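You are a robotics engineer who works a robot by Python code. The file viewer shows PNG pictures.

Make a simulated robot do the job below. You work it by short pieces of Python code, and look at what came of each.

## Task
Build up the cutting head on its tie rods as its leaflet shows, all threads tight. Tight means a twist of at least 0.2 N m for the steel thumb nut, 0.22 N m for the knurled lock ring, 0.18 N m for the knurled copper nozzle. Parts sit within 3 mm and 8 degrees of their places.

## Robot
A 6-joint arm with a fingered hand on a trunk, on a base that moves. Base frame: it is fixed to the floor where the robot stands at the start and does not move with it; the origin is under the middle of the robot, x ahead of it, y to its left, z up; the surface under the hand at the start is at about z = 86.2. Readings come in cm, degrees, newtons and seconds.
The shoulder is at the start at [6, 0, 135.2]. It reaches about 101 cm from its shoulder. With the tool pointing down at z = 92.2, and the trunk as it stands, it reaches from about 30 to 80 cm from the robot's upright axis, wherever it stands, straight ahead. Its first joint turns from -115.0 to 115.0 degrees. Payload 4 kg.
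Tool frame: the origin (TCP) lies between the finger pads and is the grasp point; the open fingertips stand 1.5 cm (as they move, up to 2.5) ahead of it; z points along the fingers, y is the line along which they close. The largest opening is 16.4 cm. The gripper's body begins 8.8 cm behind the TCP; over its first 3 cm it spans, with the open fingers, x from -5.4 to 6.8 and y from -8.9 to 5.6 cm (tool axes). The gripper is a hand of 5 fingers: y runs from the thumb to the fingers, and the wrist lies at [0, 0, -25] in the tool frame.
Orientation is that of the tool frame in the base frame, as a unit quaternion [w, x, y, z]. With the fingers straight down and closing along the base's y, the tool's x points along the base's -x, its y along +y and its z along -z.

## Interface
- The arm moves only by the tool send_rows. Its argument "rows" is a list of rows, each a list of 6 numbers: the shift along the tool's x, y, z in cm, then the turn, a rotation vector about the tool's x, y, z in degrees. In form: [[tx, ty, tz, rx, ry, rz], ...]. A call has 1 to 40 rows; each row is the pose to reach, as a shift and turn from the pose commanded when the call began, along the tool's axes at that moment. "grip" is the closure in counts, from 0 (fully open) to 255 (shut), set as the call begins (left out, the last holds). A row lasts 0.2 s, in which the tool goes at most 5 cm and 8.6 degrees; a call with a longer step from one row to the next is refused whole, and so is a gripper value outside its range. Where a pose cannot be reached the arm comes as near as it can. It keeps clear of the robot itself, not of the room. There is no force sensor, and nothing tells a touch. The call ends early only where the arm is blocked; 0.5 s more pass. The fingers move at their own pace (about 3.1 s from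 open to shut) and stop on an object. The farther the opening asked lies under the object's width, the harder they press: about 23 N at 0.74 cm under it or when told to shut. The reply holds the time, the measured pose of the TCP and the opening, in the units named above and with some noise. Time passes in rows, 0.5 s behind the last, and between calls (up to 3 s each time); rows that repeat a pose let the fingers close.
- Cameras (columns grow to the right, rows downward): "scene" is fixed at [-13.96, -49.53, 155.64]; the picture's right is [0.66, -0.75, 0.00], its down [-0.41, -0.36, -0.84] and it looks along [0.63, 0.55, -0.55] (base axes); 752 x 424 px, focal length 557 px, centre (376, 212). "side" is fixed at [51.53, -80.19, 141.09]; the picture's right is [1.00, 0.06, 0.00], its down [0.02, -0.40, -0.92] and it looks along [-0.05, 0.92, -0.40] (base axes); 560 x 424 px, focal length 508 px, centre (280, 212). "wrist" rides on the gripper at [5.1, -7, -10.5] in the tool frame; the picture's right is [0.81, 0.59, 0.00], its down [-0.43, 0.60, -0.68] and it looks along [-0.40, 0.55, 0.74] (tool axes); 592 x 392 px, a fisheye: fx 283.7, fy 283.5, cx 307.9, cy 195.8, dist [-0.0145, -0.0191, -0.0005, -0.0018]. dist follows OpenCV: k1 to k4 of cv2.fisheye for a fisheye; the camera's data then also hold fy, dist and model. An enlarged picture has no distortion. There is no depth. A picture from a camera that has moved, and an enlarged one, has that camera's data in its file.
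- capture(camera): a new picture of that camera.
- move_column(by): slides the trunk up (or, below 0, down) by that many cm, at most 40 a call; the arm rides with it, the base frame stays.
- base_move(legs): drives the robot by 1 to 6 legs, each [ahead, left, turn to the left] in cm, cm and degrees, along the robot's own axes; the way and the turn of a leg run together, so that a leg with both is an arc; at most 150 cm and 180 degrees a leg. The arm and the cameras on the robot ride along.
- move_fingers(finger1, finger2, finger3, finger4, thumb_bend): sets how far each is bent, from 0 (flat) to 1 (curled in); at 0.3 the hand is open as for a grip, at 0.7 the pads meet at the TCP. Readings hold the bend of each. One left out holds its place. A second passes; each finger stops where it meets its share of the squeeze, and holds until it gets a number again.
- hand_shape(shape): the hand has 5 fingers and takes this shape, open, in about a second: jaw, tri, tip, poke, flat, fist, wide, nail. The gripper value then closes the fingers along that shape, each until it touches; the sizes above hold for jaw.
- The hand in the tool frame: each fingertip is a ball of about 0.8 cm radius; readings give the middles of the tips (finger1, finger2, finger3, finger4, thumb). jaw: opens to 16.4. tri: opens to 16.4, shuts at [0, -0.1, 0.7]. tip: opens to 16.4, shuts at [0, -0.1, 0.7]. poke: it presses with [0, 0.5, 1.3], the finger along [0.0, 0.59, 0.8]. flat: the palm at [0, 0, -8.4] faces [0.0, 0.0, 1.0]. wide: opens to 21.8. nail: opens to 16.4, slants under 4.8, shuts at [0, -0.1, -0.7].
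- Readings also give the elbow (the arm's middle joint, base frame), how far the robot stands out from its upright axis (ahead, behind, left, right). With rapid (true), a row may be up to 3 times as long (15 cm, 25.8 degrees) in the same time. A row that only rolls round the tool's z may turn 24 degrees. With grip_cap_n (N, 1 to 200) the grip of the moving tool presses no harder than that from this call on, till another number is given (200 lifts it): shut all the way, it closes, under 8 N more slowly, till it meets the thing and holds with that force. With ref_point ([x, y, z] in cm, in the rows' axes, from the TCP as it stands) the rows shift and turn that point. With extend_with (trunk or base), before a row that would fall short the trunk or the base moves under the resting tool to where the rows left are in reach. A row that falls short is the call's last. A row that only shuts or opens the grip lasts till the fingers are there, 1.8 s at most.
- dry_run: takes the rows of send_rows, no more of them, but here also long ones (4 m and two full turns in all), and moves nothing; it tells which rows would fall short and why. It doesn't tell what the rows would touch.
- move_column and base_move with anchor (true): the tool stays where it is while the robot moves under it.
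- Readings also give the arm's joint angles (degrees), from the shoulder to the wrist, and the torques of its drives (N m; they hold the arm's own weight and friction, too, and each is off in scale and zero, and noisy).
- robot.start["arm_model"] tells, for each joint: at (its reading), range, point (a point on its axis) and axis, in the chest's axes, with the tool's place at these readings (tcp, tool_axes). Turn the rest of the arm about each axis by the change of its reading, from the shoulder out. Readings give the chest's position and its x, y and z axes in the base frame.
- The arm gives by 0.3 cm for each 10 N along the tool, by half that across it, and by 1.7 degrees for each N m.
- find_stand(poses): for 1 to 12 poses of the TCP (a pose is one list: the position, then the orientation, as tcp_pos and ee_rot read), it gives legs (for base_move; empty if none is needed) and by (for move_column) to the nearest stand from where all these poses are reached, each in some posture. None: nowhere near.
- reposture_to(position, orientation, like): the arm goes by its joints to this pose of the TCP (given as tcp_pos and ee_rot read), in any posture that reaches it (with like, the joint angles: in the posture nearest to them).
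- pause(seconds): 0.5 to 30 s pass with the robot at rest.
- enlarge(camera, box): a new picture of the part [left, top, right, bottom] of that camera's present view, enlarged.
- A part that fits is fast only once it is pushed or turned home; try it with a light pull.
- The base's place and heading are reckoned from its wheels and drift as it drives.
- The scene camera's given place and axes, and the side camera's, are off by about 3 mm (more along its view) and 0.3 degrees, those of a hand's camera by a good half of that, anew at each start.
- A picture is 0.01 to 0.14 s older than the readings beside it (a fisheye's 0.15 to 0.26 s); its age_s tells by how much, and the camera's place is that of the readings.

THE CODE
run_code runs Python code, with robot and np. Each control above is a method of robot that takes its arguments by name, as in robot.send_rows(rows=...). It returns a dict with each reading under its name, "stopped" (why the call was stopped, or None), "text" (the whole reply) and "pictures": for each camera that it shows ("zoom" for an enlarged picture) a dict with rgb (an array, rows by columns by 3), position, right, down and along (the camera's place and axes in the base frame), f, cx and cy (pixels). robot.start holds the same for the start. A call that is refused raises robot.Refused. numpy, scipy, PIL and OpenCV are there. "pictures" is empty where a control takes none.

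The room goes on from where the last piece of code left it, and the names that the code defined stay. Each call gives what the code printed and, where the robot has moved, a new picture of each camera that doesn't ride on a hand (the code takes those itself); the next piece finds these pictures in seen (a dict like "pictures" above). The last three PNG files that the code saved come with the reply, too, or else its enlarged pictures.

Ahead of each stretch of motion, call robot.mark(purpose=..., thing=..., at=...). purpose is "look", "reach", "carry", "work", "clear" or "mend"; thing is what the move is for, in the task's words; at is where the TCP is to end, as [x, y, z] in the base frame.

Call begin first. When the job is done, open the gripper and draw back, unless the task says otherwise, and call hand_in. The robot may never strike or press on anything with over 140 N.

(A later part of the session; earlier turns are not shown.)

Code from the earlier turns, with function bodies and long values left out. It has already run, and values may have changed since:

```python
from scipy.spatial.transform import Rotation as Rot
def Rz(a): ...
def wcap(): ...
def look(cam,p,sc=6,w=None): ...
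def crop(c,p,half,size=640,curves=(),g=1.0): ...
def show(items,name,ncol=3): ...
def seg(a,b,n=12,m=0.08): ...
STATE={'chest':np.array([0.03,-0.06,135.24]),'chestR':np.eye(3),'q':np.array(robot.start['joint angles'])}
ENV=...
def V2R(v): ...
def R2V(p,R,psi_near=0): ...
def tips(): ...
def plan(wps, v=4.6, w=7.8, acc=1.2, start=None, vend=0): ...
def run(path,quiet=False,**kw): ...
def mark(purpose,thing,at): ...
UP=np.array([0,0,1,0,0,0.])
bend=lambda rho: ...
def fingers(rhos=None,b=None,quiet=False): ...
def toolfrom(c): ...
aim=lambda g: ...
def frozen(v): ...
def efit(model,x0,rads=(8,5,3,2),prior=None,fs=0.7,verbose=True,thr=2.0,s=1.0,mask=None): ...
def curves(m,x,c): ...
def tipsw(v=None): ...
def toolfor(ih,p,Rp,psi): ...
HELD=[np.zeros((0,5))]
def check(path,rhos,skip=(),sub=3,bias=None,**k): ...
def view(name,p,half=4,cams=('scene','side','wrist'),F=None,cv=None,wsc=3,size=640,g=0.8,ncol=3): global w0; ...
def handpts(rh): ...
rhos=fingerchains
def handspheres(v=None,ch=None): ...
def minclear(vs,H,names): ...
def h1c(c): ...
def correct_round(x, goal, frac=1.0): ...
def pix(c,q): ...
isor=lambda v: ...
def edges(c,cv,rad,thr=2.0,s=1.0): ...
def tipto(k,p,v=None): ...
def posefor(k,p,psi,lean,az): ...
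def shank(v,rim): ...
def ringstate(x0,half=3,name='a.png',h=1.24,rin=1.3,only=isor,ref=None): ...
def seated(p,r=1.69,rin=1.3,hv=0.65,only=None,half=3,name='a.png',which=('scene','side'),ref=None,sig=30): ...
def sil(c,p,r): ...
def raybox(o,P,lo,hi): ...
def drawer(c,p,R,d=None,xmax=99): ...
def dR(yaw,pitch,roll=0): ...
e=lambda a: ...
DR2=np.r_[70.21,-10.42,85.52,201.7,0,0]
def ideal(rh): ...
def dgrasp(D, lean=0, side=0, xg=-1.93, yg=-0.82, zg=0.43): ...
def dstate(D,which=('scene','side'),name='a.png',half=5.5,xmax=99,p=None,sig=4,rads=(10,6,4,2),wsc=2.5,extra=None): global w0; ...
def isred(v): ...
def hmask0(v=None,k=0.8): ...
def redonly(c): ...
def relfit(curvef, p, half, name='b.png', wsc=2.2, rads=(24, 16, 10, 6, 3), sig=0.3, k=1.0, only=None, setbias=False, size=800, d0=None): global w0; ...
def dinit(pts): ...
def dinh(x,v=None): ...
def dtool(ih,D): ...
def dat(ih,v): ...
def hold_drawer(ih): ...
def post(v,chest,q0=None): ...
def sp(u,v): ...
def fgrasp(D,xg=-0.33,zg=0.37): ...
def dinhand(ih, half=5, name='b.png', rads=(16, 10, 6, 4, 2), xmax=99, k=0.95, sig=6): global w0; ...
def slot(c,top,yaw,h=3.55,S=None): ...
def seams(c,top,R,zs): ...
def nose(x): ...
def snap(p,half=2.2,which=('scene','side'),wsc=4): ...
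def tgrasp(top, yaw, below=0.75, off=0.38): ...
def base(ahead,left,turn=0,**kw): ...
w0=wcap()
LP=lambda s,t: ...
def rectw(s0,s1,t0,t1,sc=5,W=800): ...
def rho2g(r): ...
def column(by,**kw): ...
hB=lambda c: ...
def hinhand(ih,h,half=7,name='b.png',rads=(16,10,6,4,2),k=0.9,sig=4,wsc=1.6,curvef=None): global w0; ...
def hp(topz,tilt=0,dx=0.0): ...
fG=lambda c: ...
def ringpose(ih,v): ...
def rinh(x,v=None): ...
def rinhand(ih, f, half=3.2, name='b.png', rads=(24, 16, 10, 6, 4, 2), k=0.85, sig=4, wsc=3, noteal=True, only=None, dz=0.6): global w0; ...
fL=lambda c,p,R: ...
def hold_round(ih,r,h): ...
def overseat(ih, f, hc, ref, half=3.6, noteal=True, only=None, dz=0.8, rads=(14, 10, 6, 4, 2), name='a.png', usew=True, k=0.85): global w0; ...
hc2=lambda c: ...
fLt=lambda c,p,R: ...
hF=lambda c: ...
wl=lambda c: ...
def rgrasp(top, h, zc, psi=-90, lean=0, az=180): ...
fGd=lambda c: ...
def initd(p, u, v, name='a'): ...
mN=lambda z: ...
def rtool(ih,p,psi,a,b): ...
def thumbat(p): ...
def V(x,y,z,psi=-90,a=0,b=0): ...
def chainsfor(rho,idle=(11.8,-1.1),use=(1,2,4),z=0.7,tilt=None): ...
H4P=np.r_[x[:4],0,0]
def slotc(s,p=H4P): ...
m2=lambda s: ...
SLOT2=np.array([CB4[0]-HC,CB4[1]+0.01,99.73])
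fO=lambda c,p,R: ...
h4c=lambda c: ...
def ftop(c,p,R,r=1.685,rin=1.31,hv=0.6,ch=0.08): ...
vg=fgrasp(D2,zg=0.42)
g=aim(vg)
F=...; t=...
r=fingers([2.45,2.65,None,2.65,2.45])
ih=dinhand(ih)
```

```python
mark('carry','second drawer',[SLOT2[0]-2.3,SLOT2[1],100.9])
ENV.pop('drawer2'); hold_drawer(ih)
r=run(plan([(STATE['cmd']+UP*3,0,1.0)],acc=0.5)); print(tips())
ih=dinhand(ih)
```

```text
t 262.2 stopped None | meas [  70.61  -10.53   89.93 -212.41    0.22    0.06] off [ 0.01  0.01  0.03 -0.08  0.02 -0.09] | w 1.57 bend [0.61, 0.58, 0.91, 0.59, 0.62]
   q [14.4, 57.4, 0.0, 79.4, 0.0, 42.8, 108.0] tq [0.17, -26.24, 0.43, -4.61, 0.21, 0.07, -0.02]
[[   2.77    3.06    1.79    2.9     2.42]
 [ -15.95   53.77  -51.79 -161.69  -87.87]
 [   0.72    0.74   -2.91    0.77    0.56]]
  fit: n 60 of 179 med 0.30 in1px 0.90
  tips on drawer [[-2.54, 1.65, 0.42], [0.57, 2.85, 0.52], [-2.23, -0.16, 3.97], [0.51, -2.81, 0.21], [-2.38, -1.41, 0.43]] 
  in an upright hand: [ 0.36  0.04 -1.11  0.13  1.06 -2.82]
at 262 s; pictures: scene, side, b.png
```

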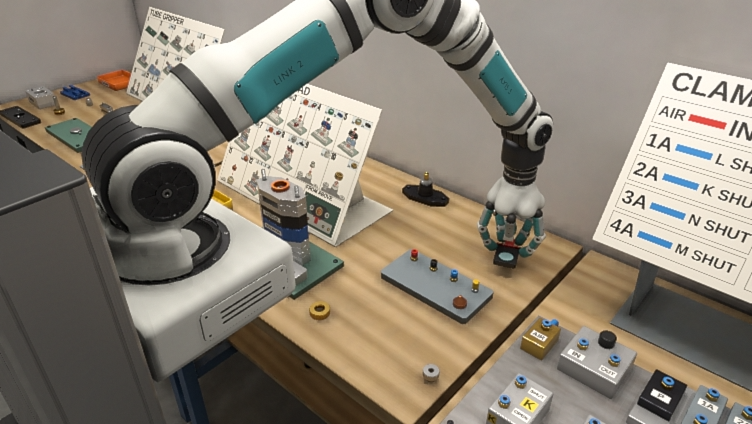

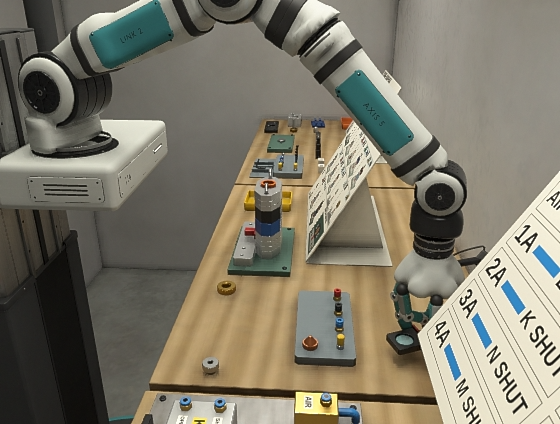

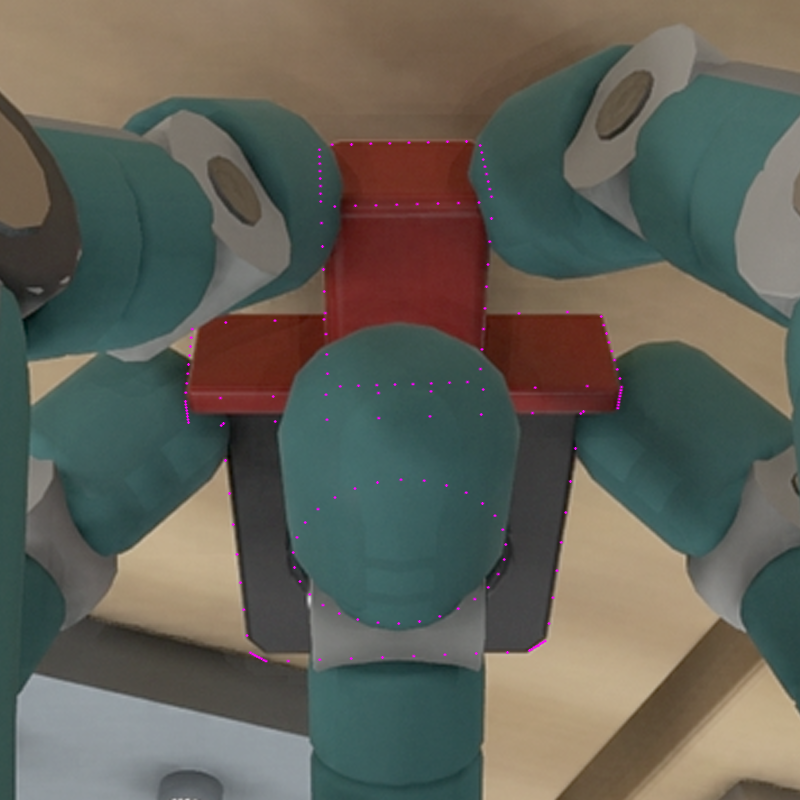

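```python
ih=dinhand(ih,k=0.6,rads=(10,6,4,2),name='b.png'); hold_drawer(ih)
YS=H4P[3]
def dslot(gap,dy=0,dz=0,yaw=None,pitch=0,roll=0):
    # drawer pose with its nose gap cm before the slot's face
    yaw=YS if yaw is None else yaw
    return np.r_[SLOT2+Rz(YS)@[-5.03-gap,dy,dz],yaw,pitch,roll]
def dtool2(ih,D,psi=-54): return toolfor(ih,D[:3],dR(*D[3:6]),psi)
STATE['bias']=np.array([-0.12,0.2,-0.05,0,0,0.])
for gap in (1.5,0.8): 
    v=dtool2(ih,dslot(gap)); print(v,post(v,STATE['chest']).round(1))
v=aim(dtool2(ih,dslot(0.9)))
c0=STATE['cmd'].copy()
wps=[(c0+[-2,1,5,8,0,0],3,3.0),(V(46,6,100,-110),8),(V(34.2,18.5,101,-60),3,3.0),(v,0,1.6)]
P=plan(wps,acc=1.0)
check(P,rhos(),top=7)
```

```text
fit: n 78 of 179 med 0.43 in1px 0.79
  tips on drawer [[-2.58, 1.63, 0.48], [0.52, 2.85, 0.54], [-2.24, -0.15, 4.04], [0.5, -2.82, 0.29], [-2.4, -1.43, 0.52]] 
  in an upright hand: [ 0.39  0.05 -1.16 -0.22  0.71 -2.29]
[ 32.82  24.54 100.88 -54.17   1.43  -1.93] [-39.6   6.7   0.  147.4   3.1  23.8   1. ]
[ 33.52  24.54 100.88 -54.17   1.43  -1.93] [-38.8   7.3   0.  146.6   3.2  24.1   0.1]
 rows 29 | would fall short: row 23, 24, 25, 26, 27 (row 23: joint 3 at its end (1 is at the shoulder); short by 1.0 cm and 2.0 degrees; another posture of the arm reaches the last pose; with extend_with the robot looks for a place from which the rows are in reach)
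 clear: [(-0.02, 'rod1', 'f2', 66), (0.08, 'stack', 'held', 77), (2.15, 'ring2', 'held', 80), (2.96, 'table', 'held', 0), (3.34, 'chest', 'cam', 75), (4.24, 'rod2', 'held', 87), (5.23, 'holder', 'held', 3)]
 q end [-39.   7.   0. 147.   3.  24.   0.] min [-39.   5.   0.  80.  -0.  24.   0.] max [ 14.  57.   0. 149.   3.  43. 108.] ik err 0.00
at 262 s; pictures: scene, side, b.png
```

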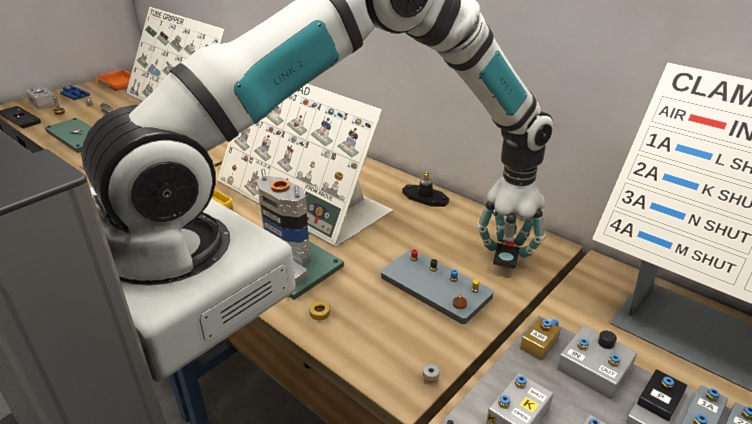

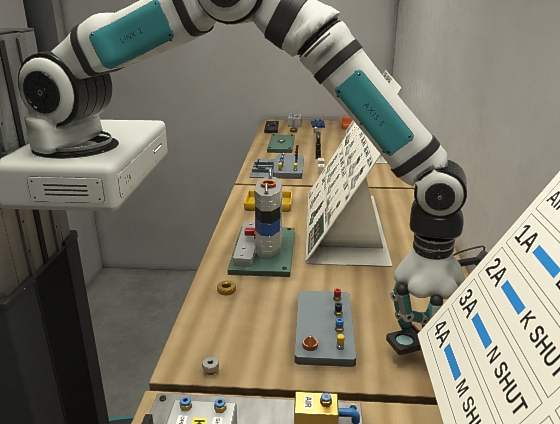

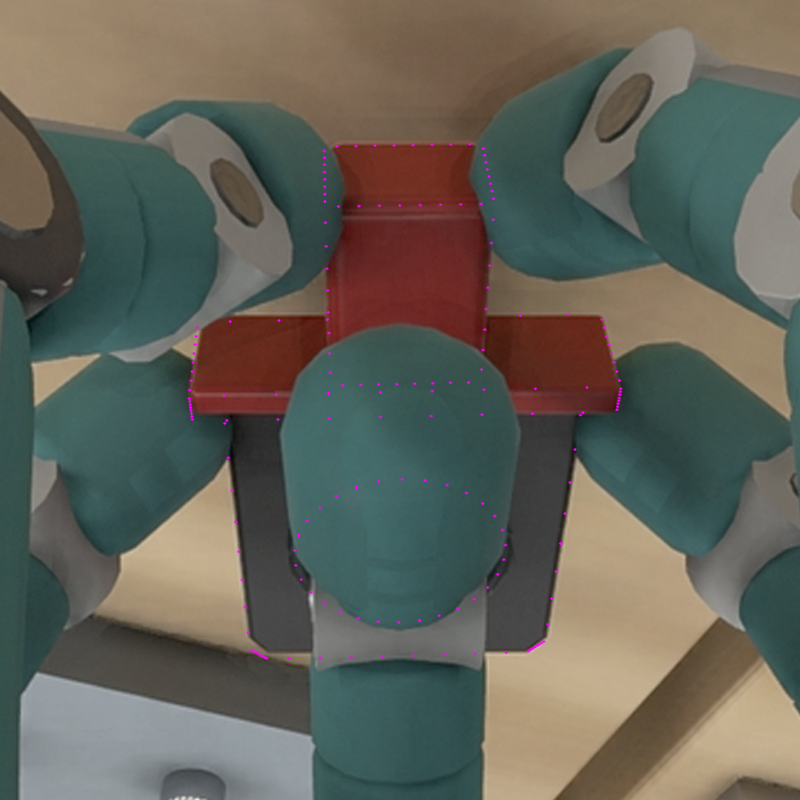

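```python
def dinhand2(ih,half=5,name='b.png',rads=(14,10,6,4,2),xmax=99,sig=6):
    global w0
    w0=wcap(); v0=toolfrom(w0); D=dat(ih,v0); p=D[:3]+e(D[3])*0.5; c=look('wrist',p,sc=2.2,w=w0)
    def vis(cv,x):
        Q=(cv-x[:3])@dR(*x[3:6]); ok=frozen(~((abs(Q[:,1])<1.55)&(Q[:,0]>-0.9)&(Q[:,0]<9))&~((abs(Q[:,1])>0.7)&(Q[:,0]<-1.9))&~((abs(Q[:,1])>1.9)&(Q[:,0]>0.05)&(Q[:,0]<1.2)))
        return cv[ok] if ok.sum()>=3 else None
    def m(x): return [(c,q) for q in [vis(cv,x) for cv in drawer(c,x[:3],dR(*x[3:6]),xmax=xmax)] if q is not None]
    x=efit(m,D,rads=rads,prior=lambda x:np.r_[(x[:3]-D[:3])/0.5,(x[3:]-D[3:])/sig]); ih=dinh(x,v0)
    print('  tips on drawer',((np.array(STATE['r']['fingertips'])-ih[0])@ih[1]).round(2).tolist(),'\n  in an upright hand:',dat(ih,np.r_[0,0,0,-54,0,0]))
    if name: show([crop(c,p,half,800,curves=curves(m,x,c),g=0.7)],name)
    return ih
ih=dinh(np.r_[0.38,0.04,-1.17,-0.3,0,0],np.r_[0,0,0,-54,0,0.])
ih=dinhand2(ih); hold_drawer(ih)
for bx in (0,-2,-3,-4):
    ch=STATE['chest']+[bx,0,0]
    print(bx,[post(v,ch)[3].round(1) for v in (dtool2(ih,dslot(1.0)),dtool2(ih,dslot(1.5,0,5)),dtool2(ih,dslot(1.5,-6,0)),V(79.8,17.2,88.5),V(79.8,17.2,95),V(81,-4,87,-90,0,-12),V(35.25,7.55,86.7))])
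```

```text
fit: n 50 of 78 med 0.26 in1px 0.94
  tips on drawer [[-2.59, 1.65, 0.26], [0.52, 2.85, 0.44], [-2.37, -0.15, 3.82], [0.47, -2.82, 0.15], [-2.43, -1.41, 0.29]] 
  in an upright hand: [ 0.4   0.05 -1.02  0.1   2.64 -2.63]
0 [np.float64(148.1), np.float64(148.1), np.float64(154.5), np.float64(50.3), np.float64(54.0), np.float64(65.7), np.float64(147.6)]
-2 [np.float64(145.5), np.float64(145.5), np.float64(151.6), np.float64(40.1), np.float64(44.8), np.float64(58.8), np.float64(144.6)]
-3 [np.float64(144.2), np.float64(144.2), np.float64(150.2), np.float64(33.3), np.float64(39.1), np.float64(55.0), np.float64(143.2)]
-4 [np.float64(142.8), np.float64(142.9), np.float64(148.7), np.float64(23.0), np.float64(31.9), np.float64(50.8), np.float64(141.7)]
at 262 s; pictures: b.png
```

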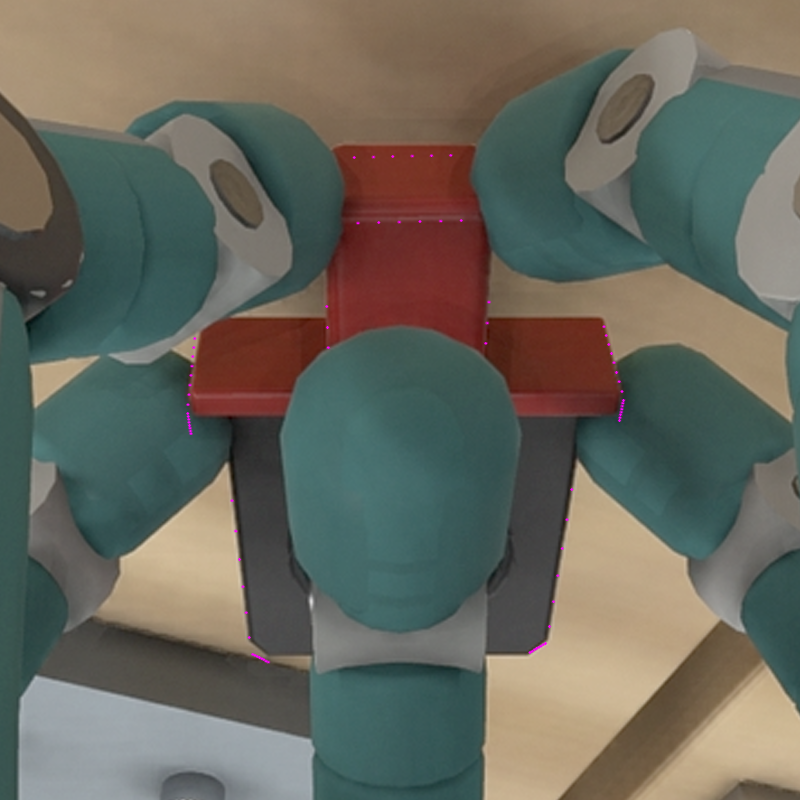

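```python
def dwrist(p,R,xmax=99):
    q=lambda *a:p+R@np.array(a,float); out=[seg(q(-2.72,-0.6,-0.46),q(-2.72,0.6,-0.46),10)]
    for s in (1,-1):
        out+=[seg(q(-0.38,s*1.05,-0.5),q(-0.38,s*2.3,-0.5),10),seg(q(-0.01,s*1.55,0.9),q(-0.01,s*2.3,0.9),8),seg(q(-0.37,s*2.49,-0.4),q(-0.37,s*2.49,0.8),8),seg(q(-1.8,s*0.87,0.74),q(-0.95,s*0.87,0.74),6)]
        if xmax>2: out+=[seg(q(1.5,s*2.17,0.5),q(min(4.6,xmax),s*2.17,0.5),14)]
        if xmax>5: out+=[seg(q(5.02,s*1.45,0.5),q(5.02,s*1.85,0.5),6)]
    return out
def dinhand2(ih,half=5,name='b.png',rads=(14,10,6,4,2),xmax=99,sig=6):
    global w0
    w0=wcap(); v0=toolfrom(w0); D=dat(ih,v0); p=D[:3]+e(D[3])*0.5; c=look('wrist',p,sc=2.2,w=w0)
    m=lambda x:[(c,cv) for cv in dwrist(x[:3],dR(*x[3:6]),xmax)]
    x=efit(m,D,rads=rads,prior=lambda x:np.r_[(x[:3]-D[:3])/0.5,(x[3:]-D[3:])/sig]); ih=dinh(x,v0)
    print('  tips on drawer',((np.array(STATE['r']['fingertips'])-ih[0])@ih[1]).round(2).tolist(),'\n  in an upright hand:',dat(ih,np.r_[0,0,0,-54,0,0]))
    if name: show([crop(c,p,half,800,curves=curves(m,x,c),g=0.7)],name)
    return ih
ih=dinh(np.r_[0.38,0.04,-1.17,-0.3,0,0],np.r_[0,0,0,-54,0,0.])
ih=dinhand2(ih); hold_drawer(ih)
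for bx in (0,-2,-3):
    ch=STATE['chest']+[bx,0,0]
    print(bx,np.array([post(v,ch)[3] for v in (dtool2(ih,dslot(1.0)),dtool2(ih,dslot(1.5,0,5)),dtool2(ih,dslot(1.5,-6,0)))]))
```

```text
fit: n 105 of 114 med 0.18 in1px 0.90
  tips on drawer [[-2.51, 1.63, 0.36], [0.6, 2.85, 0.4], [-2.19, -0.03, 3.99], [0.57, -2.83, 0.35], [-2.33, -1.43, 0.51]] 
  in an upright hand: [ 0.32  0.07 -1.12 -0.23  1.06 -0.28]
0 [145.95 145.92 152.48]
-2 [143.36 143.39 149.65]
-3 [142.03 142.09 148.2 ]
at 262 s; pictures: b.png
```

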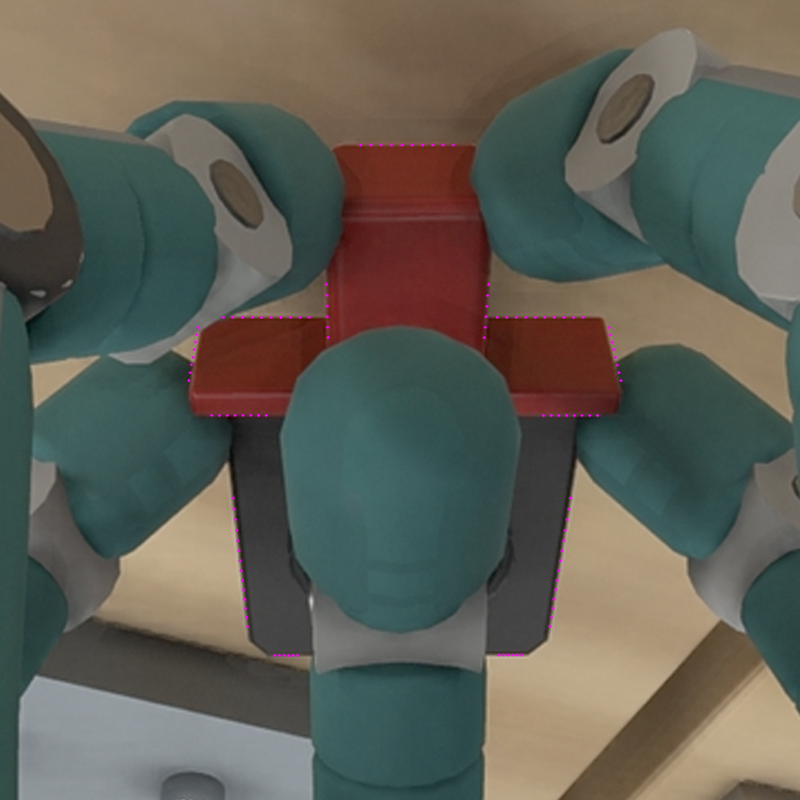

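```python
r=base(-2.3,0)
v=aim(dtool2(ih,dslot(1.0))); print(v)
c0=STATE['cmd'].copy()
wps=[(c0+[-2,1,6,8,0,0],3,3.0),(V(46,10,108,-110),8),(v+[1.5,-0.6,8.5,-6,0,0],2.5,3.5),(v+[-0.6,0,4.6,0,0,0],1.5,2.0),(v+[-0.5,0,0.5,0,0,0],0.5,1.6),(v,0,0.8)]
P=plan(wps,acc=1.0)
check(P,rhos(),top=7)
```

```text
t 263.4 stopped None | meas [  68.31  -10.69   89.86 -212.41    0.22    0.06] off [ 0.01 -0.15 -0.04 -0.08  0.02 -0.09] | w 1.57 bend [0.61, 0.58, 0.91, 0.59, 0.62]
   q [14.4, 57.3, 0.0, 79.5, 0.0, 42.7, 108.0] tq [-0.51, -25.95, 0.1, -5.07, 0.23, 0.0, 0.03]
base [1.65, 5.0, 0.3] cmd [  68.29  -10.56   89.86 -212.36    0.36    0.1 ]
[ 33.51  24.37 100.89 -54.17  -0.4   -1.02]
 rows 30 | every row is in reach
 clear: [(1.0, 'stack', 'held', 90), (2.49, 'ring2', 'held', 90), (3.0, 'table', 'held', 0), (3.14, 'holder', 'held', 0), (3.19, 'rod1', 'held', 60), (4.06, 'yellow', 'held', 6), (4.32, 'rod2', 'held', 90)]
 q end [-38.  10.   0. 143.  -1.  26.   3.] min [-38.  -2.   0.  80.  -1.  26.   3.] max [ 14.  57.   0. 144.   0.  44. 108.] ik err 0.00
at 263 s; pictures: scene, side
```

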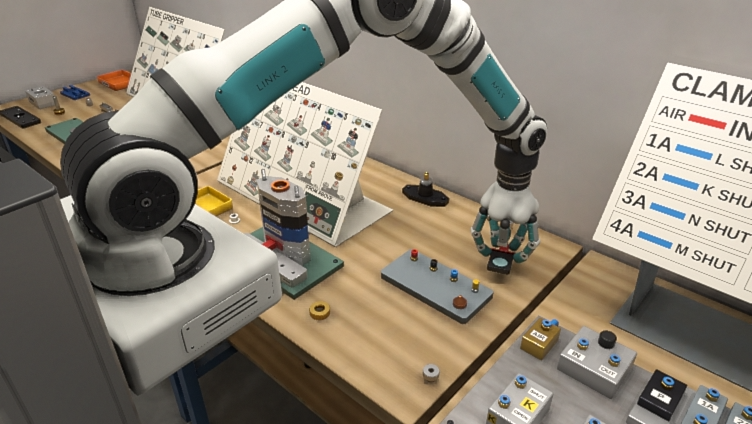

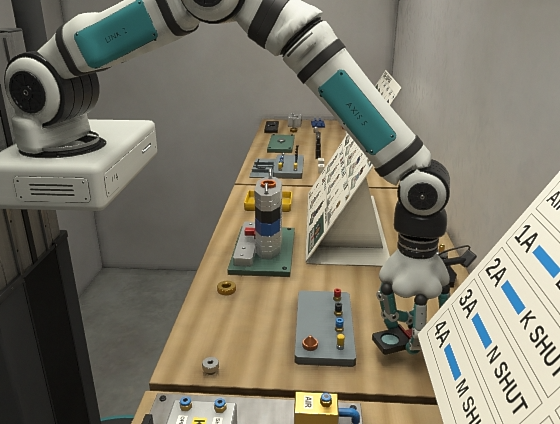

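```python
r=run(P)
ih=dinhand2(ih)
sl=lambda c:slotc(np.array([-2.27,2.24,-2.44,-1.24]))
x=dstate(dat(ih,STATE['cmd']+STATE['bias']),p=SLOT2-[3,0,0],extra=sl); nose(x); print(SLOT2)
```

```text
t 270.5 stopped None | meas [ 33.36  24.22 101.05 -54.26  -0.35  -0.82] off [-0.15 -0.15  0.16 -0.09  0.05  0.2 ] | w 1.56 bend [0.61, 0.59, 0.91, 0.59, 0.62]
   q [-37.0, 10.0, 0.0, 142.9, -0.9, 26.3, 2.2] tq [0.12, -12.06, 0.06, -3.27, 0.23, -0.08, -0.01]
  fit: n 98 of 114 med 0.50 in1px 0.73
  tips on drawer [[-2.46, 1.63, 0.41], [0.65, 2.83, 0.39], [-2.06, -0.05, 4.02], [0.58, -2.84, 0.3], [-2.3, -1.43, 0.54]] 
  in an upright hand: [ 0.29  0.08 -1.1   0.14 -0.29 -0.6 ]
  fit: n 224 of 473 med 0.50 in1px 0.75
drawer [33.75 24.7  99.67 -0.68  0.72 -0.41]
[[-2.55  1.54  0.4 ]
 [ 0.55  2.78  0.49]
 [-2.26 -0.13  4.02]
 [ 0.55 -2.89  0.39]
 [-2.36 -1.51  0.53]]
nose [array([38.76, 22.54, 99.62]), array([38.81, 26.74, 99.59])]
[39.76 24.59 99.73]
at 270 s; pictures: scene, side, b.png, a.png
```

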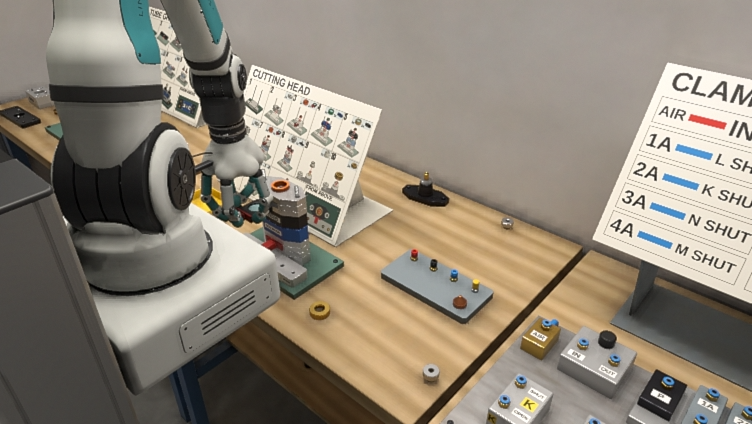

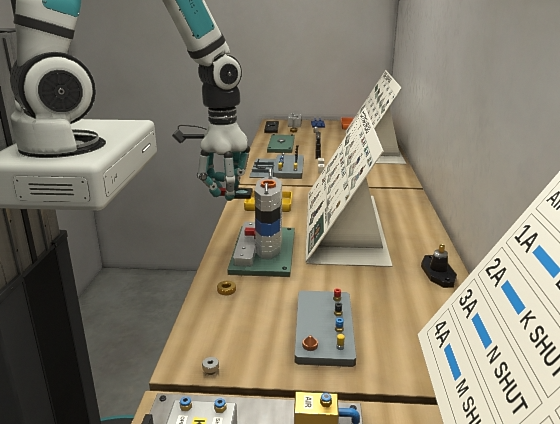

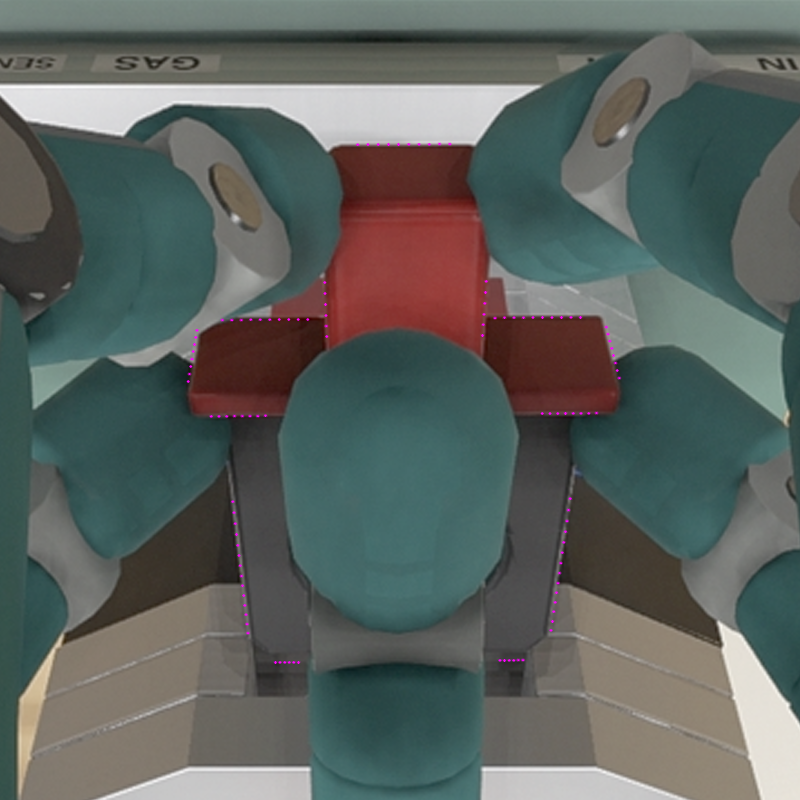

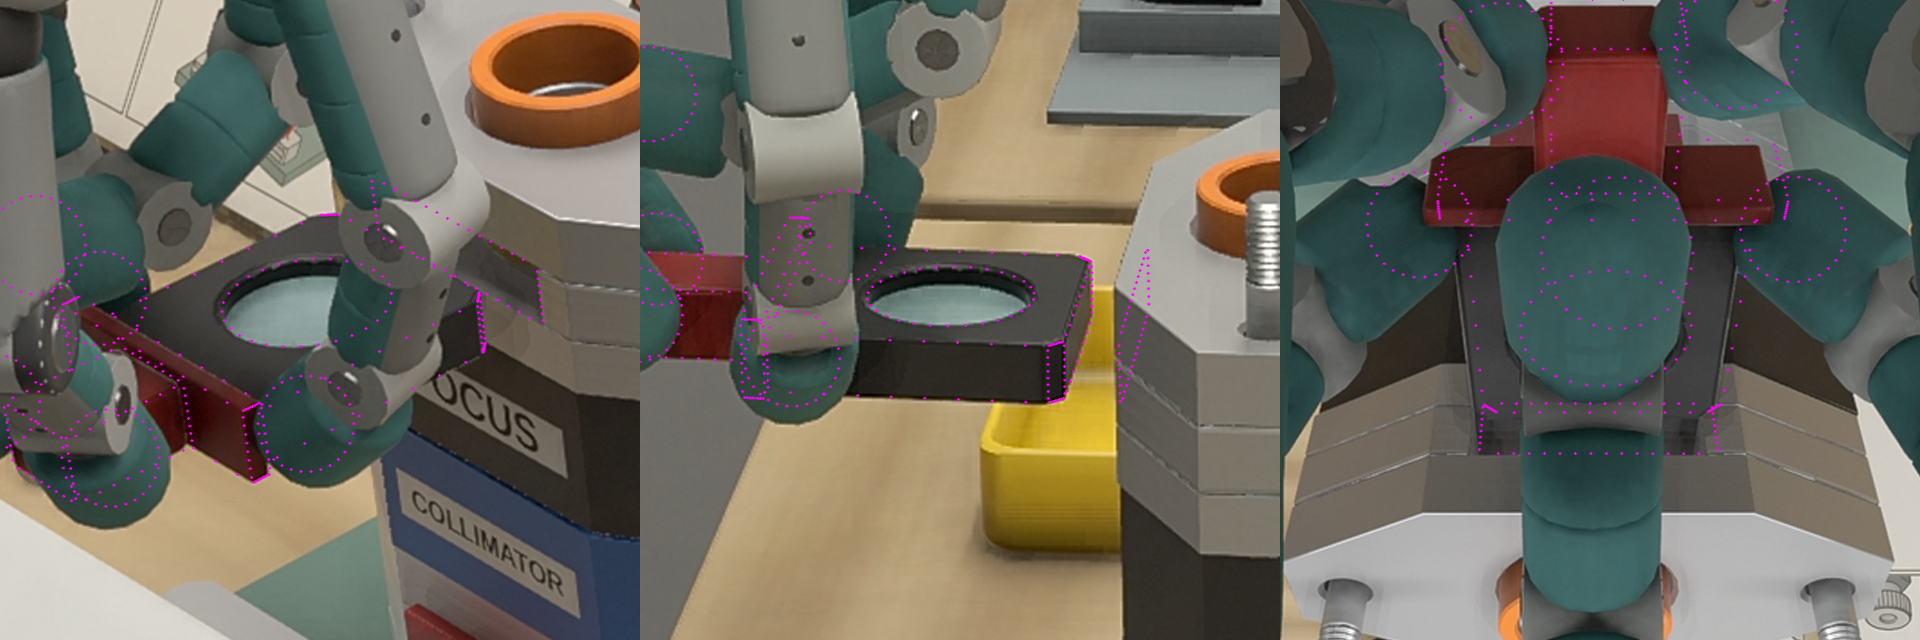

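```python
STATE['bias']=toolfor(ih,x[:3],dR(*x[3:6]),-54)-STATE['cmd']; print(STATE['bias'])
ihw=ih; 
c0=STATE['cmd'].copy()
# pitch the nose up by 0.5 degrees about the world's y
Rn=Rot.from_rotvec(np.radians([0.3,-0.5,0.2])).as_matrix()@V2R(c0); g=R2V(c0[:3]+[0.75,-0.10,0.09],Rn,c0[3]); print(g)
r=run(plan([(g,0,0.35)],acc=0.4))
x=dstate(x+[0.75,-0.08,0.09,0.2,-0.5,0.3],p=SLOT2-[2.2,0,0],extra=sl); nose(x); print(SLOT2)
cw=look('wrist',SLOT2,sc=3); show([crop(cw,SLOT2-[0.5,0,0],4,900,g=0.6)],'b.png')
```

```text
[-0.02  0.26 -0.12 -0.66  1.14  1.74]
[ 34.26  24.27 100.98 -53.97  -0.45  -1.6 ]
t 271.4 stopped None | meas [ 34.37  24.24 101.12 -53.85  -0.3   -1.69] off [ 0.11 -0.03  0.14  0.12  0.15 -0.09] | w 1.56 bend [0.61, 0.59, 0.91, 0.59, 0.62]
   q [-35.8, 10.0, 0.0, 142.5, -0.6, 25.8, 0.2] tq [0.13, -12.23, -0.07, -3.0, 0.21, 0.09, -0.07]
  fit: n 202 of 473 med 0.56 in1px 0.77
drawer [34.6  24.57 99.82 -0.09  0.22  0.4 ]
[[-2.53  1.7   0.33]
 [ 0.59  2.88  0.3 ]
 [-2.15  0.05  3.96]
 [ 0.48 -2.8   0.26]
 [-2.39 -1.36  0.49]]
nose [array([39.62, 22.46, 99.79]), array([39.63, 26.66, 99.82])]
[39.76 24.59 99.73]
at 271 s; pictures: scene, side, a.png, b.png
```

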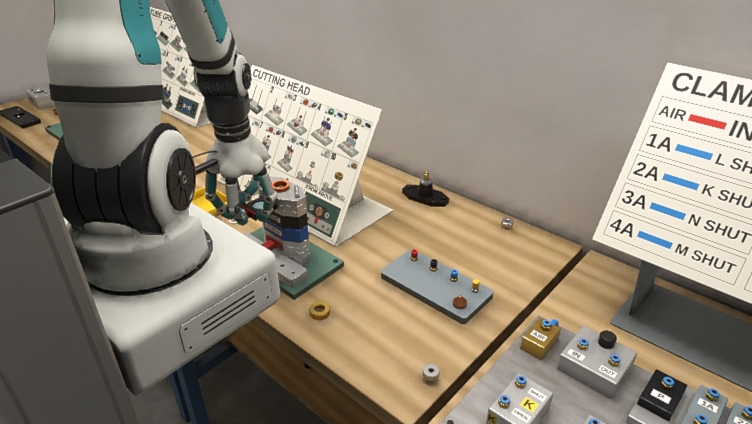

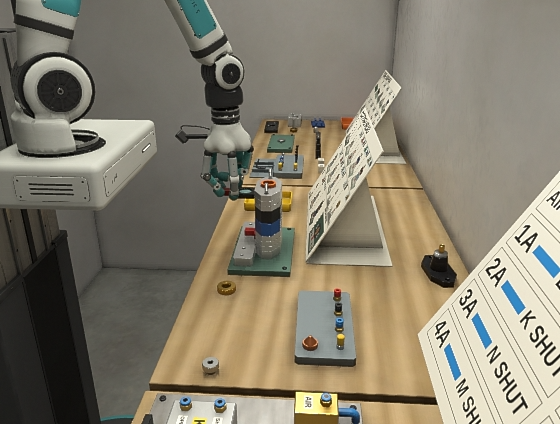

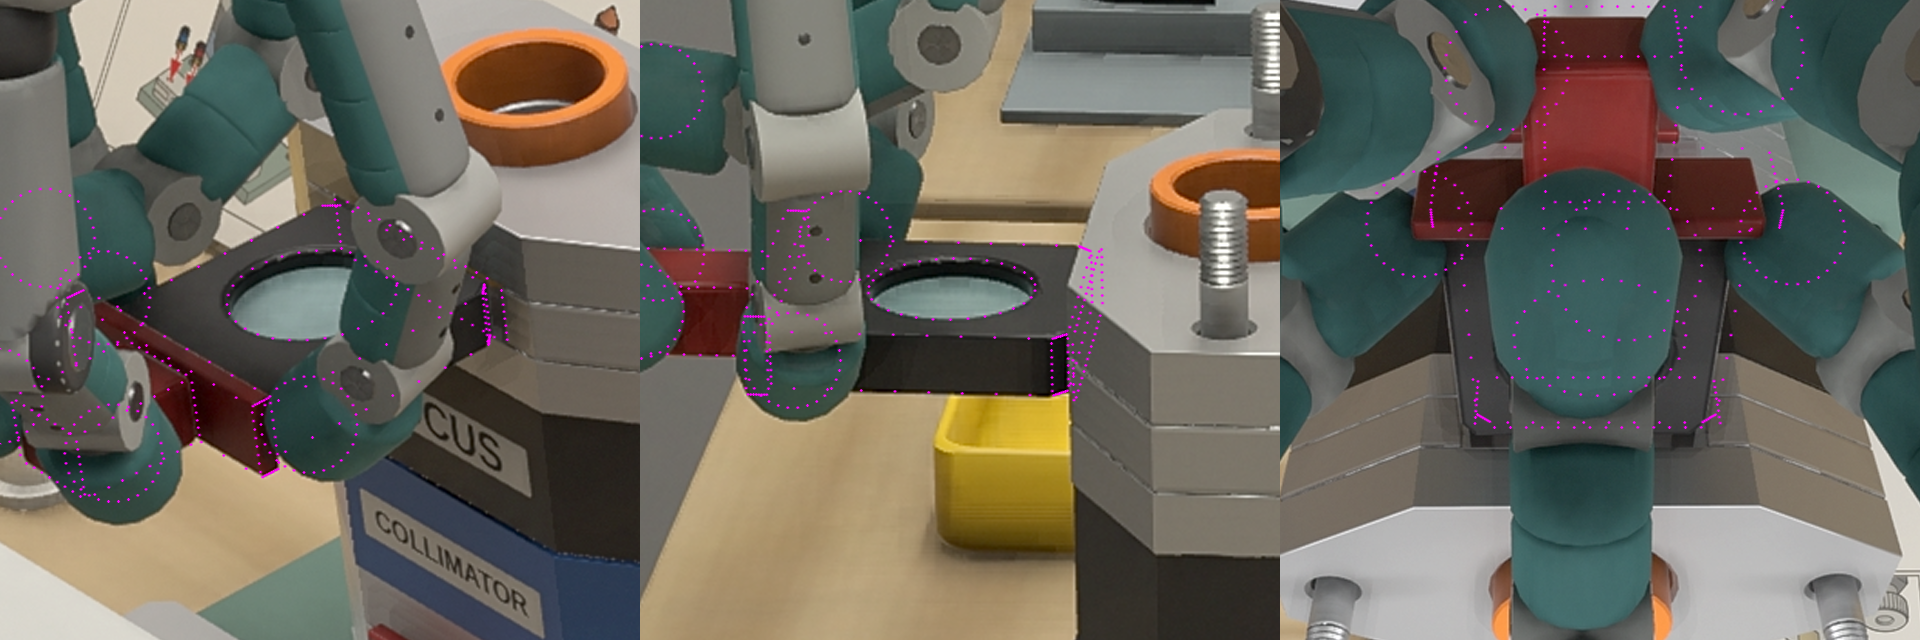

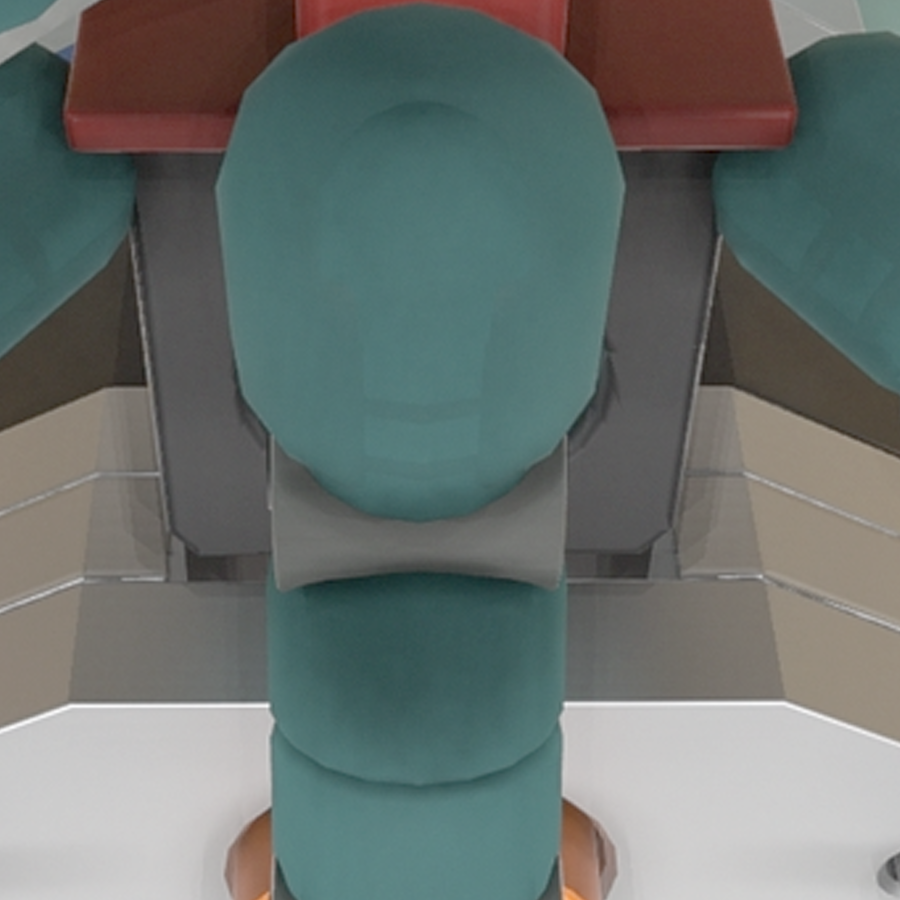

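```python
mark('work','second drawer',[SLOT2[0]-2.3,SLOT2[1],100.9])
g=STATE['cmd']+[1.1,-0.01,-0.02,0,0,0]
r=run(plan([(g,0,0.3)],acc=0.4))
x=dstate(x+[1.05,0,-0.03,0,0,0],p=SLOT2-[2.2,0,0],extra=sl,xmax=3.8); nose(x); print(tips())
```

```text
t 272.9 stopped None | meas [ 35.38  24.21 100.91 -53.85  -0.3   -1.69] off [ 0.02 -0.05 -0.05  0.12  0.15 -0.09] | w 1.53 bend [0.61, 0.59, 0.91, 0.59, 0.62]
   q [-34.8, 11.2, 0.0, 141.0, -0.6, 26.0, -0.9] tq [0.35, -13.62, 0.05, -2.88, 0.14, 0.07, -0.03]
  fit: n 112 of 335 med 0.53 in1px 0.82
drawer [35.66 24.64 99.67  0.62  0.61  0.29]
[[-2.48  1.65  0.45]
 [ 0.65  2.79  0.44]
 [-2.14 -0.01  4.08]
 [ 0.48 -2.88  0.39]
 [-2.38 -1.41  0.6 ]]
nose [array([40.71, 22.59, 99.61]), array([40.67, 26.79, 99.63])]
[[   2.77    3.06    1.79    2.9     2.42]
 [ -15.95   53.77  -51.79 -161.69  -87.87]
 [   0.72    0.74   -2.91    0.77    0.56]]
at 273 s; pictures: scene, side, a.png
```

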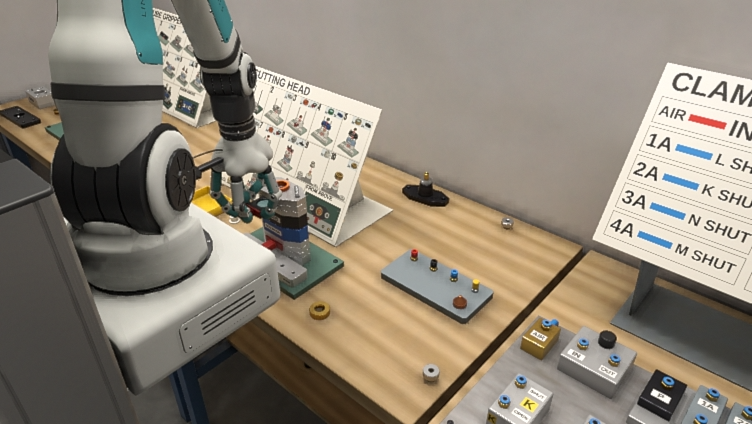

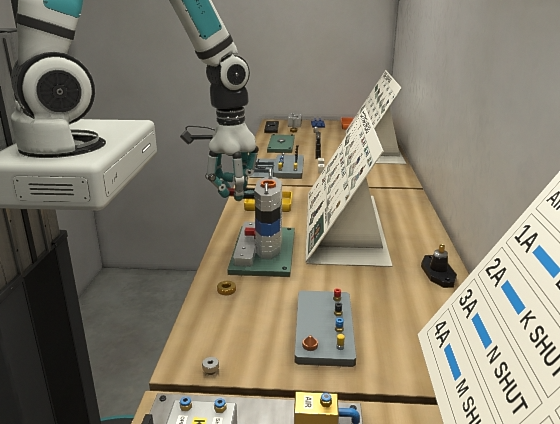

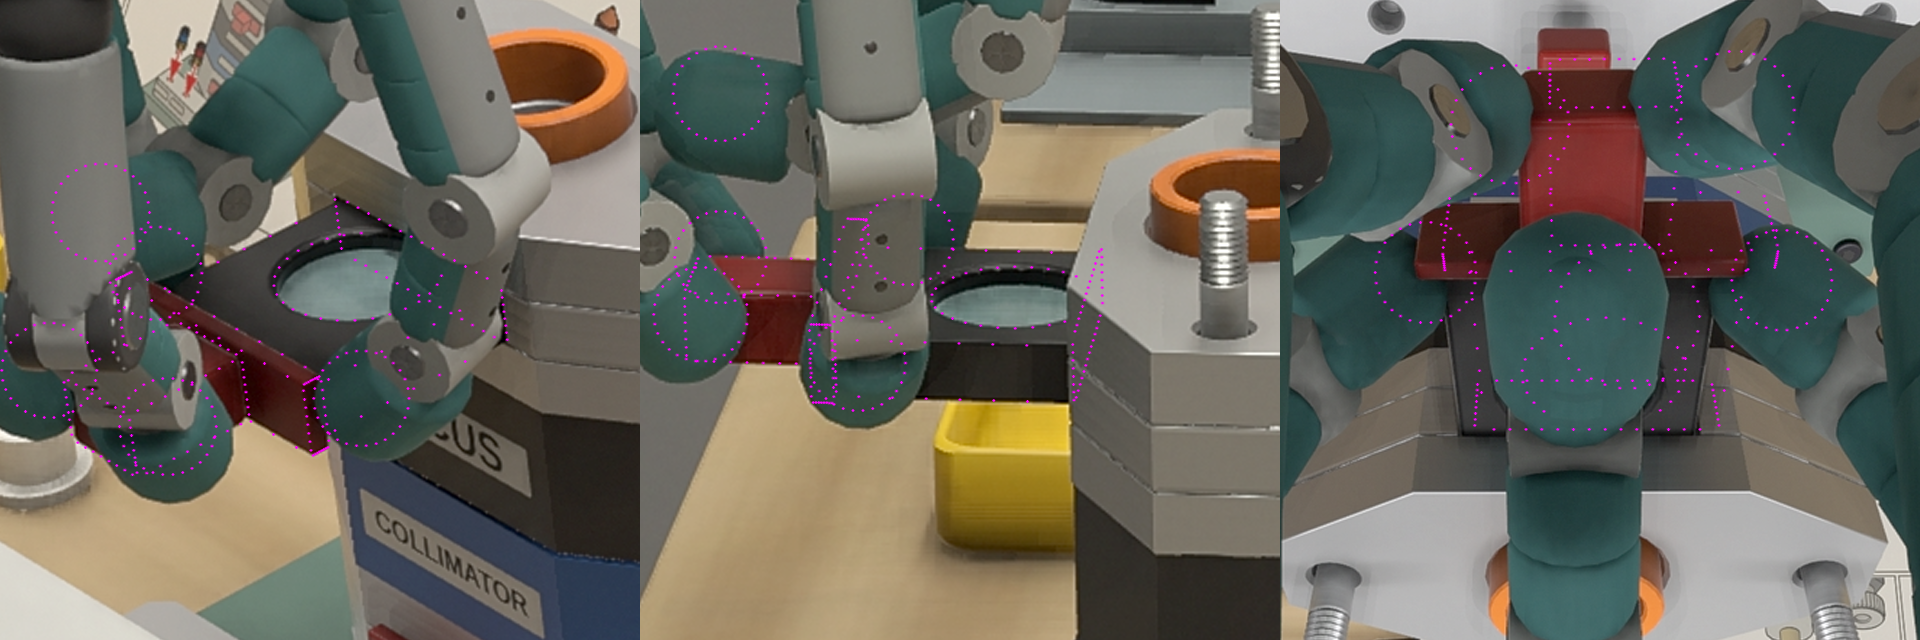

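```python
g=STATE['cmd']+[2.22,-0.03,0.04,0,0,0]
P=plan([(g,0,0.55)],acc=0.4)
HELD[0]=np.zeros((0,5))
sb=STATE['bias'].copy(); sb[3:]=0
check(P,rhos(),top=4,bias=sb)
r=run(P)
x=dstate(x+[2.2,0,0.0,0,0,0],p=SLOT2-[2.2,0,0],extra=sl,xmax=1.6); print(SLOT2[0]-x[0])
```

```text
rows 6 | every row is in reach
 clear: [(0.19, 'stack', 'f2', 18), (1.3, 'ring2', 'f3', 18), (2.1, 'rod1', 'f4', 18), (2.13, 'rod2', 'f2', 18)]
 q end [-33.  14.   0. 138.  -1.  27.  -2.] min [-35.  12.   0. 138.  -1.  26.  -2.] max [-33.  14.   0. 141.  -1.  27.   0.] ik err 0.00
t 274.5 stopped None | meas [ 37.54  24.26 101.09 -53.85  -0.3   -1.69] off [-0.04  0.03  0.09  0.12  0.15 -0.09] | w 1.53 bend [0.61, 0.59, 0.91, 0.59, 0.62]
   q [-32.8, 13.1, 0.0, 138.0, -0.4, 27.2, -3.0] tq [-0.55, -13.19, 0.17, -3.71, 0.09, 0.04, 0.01]
  fit: n 77 of 282 med 0.49 in1px 0.83
drawer [37.83 24.75 99.69  2.27  2.05  0.85]
[[-2.4   1.58  0.4 ]
 [ 0.77  2.63  0.46]
 [-2.19 -0.05  4.05]
 [ 0.43 -3.04  0.46]
 [-2.39 -1.48  0.58]]
1.9296573943912776
at 274 s; pictures: scene, side, a.png
```

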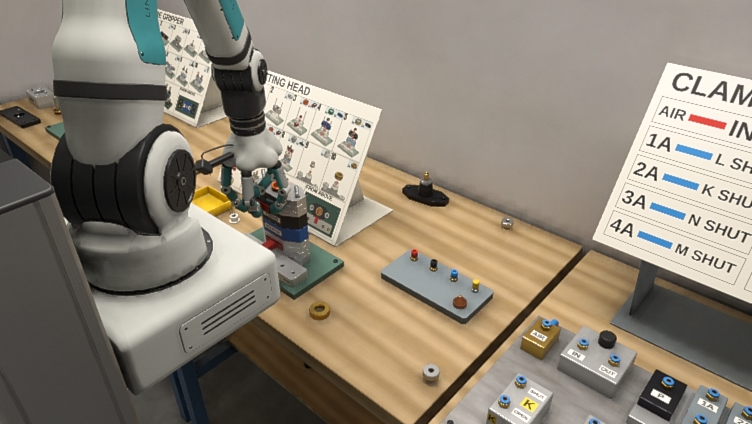

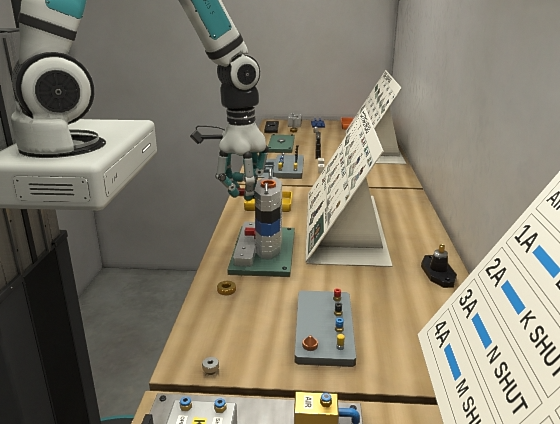

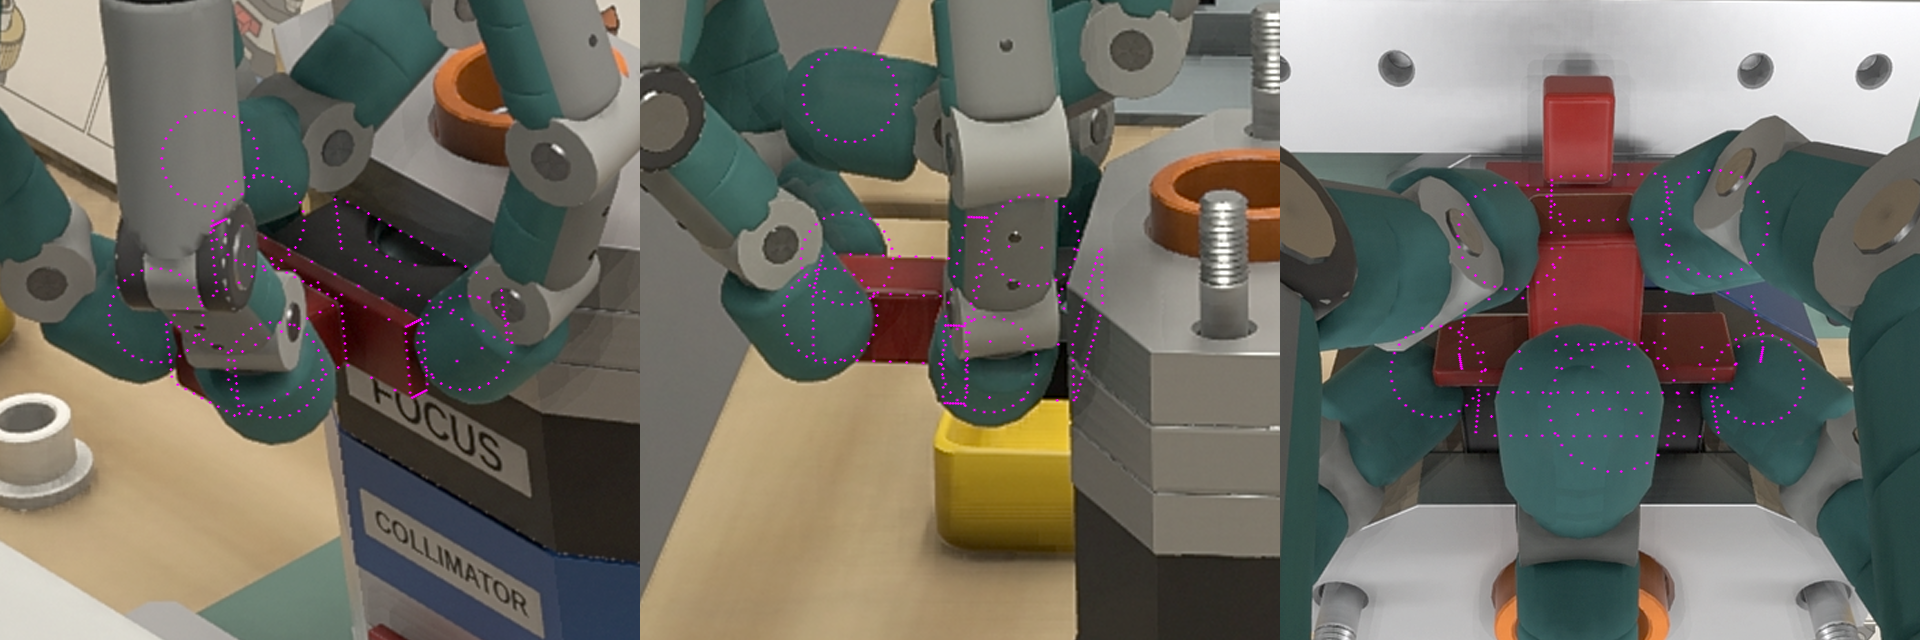

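```python
c0=STATE['cmd'].copy()
r=fingers([3.2,3.8,None,3.8,3.2],quiet=True)
g=c0+[-3.0,0.03,-0.2,0,0,0]
r=run(plan([(g,0,1.3)],acc=0.8),grip_cap_n=25)
r=fingers([0.9,None,None,None,0.9])
cs=view('a.png',SLOT2-[3,0,0],half=5.5,F=tipsw(STATE['cmd']+sb),wsc=2.2)
print((tipsw(STATE['cmd']+sb)-SLOT2).round(2))
```

```text
[[   3.18    3.87    1.79    3.78    3.33]
 [ -18.89   54.58  -51.79 -162.14  -90.52]
 [   0.62    0.7    -2.91    0.69    0.67]]
t 276.7 stopped None | meas [ 34.56  24.32 100.83 -53.75  -0.4   -1.74] off [-0.02  0.06  0.03  0.22  0.05 -0.14] | w 2.33 bend [0.58, 0.55, 0.91, 0.55, 0.58]
   q [-35.8, 10.6, 0.0, 142.2, -0.8, 25.4, 0.4] tq [-0.05, -12.24, 0.34, -3.17, 0.33, 0.03, -0.03]
t 278.0 stopped None | meas [ 34.57  24.32 100.83 -53.75  -0.4   -1.74] off [-0.01  0.06  0.03  0.22  0.05 -0.14] | w 0.03 bend [0.66, 0.55, 0.91, 0.55, 0.69]
   q [-35.8, 10.7, 0.0, 142.1, -0.7, 25.5, 0.2] tq [-0.01, -12.37, 0.49, -3.2, 0.22, -0.03, 0.01]
[[   1.51    3.87    1.79    3.91    1.01]
 [ -17.72   54.46  -51.79 -161.52  -90.  ]
 [   0.73    0.67   -2.91    0.66    0.7 ]]
[[-6.4   0.82  0.2 ]
 [-3.96  3.6   0.36]
 [-7.08 -0.04  3.82]
 [-4.01 -3.8   0.29]
 [-6.   -0.66  0.23]]
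at 278 s; pictures: scene, side, a.png
```

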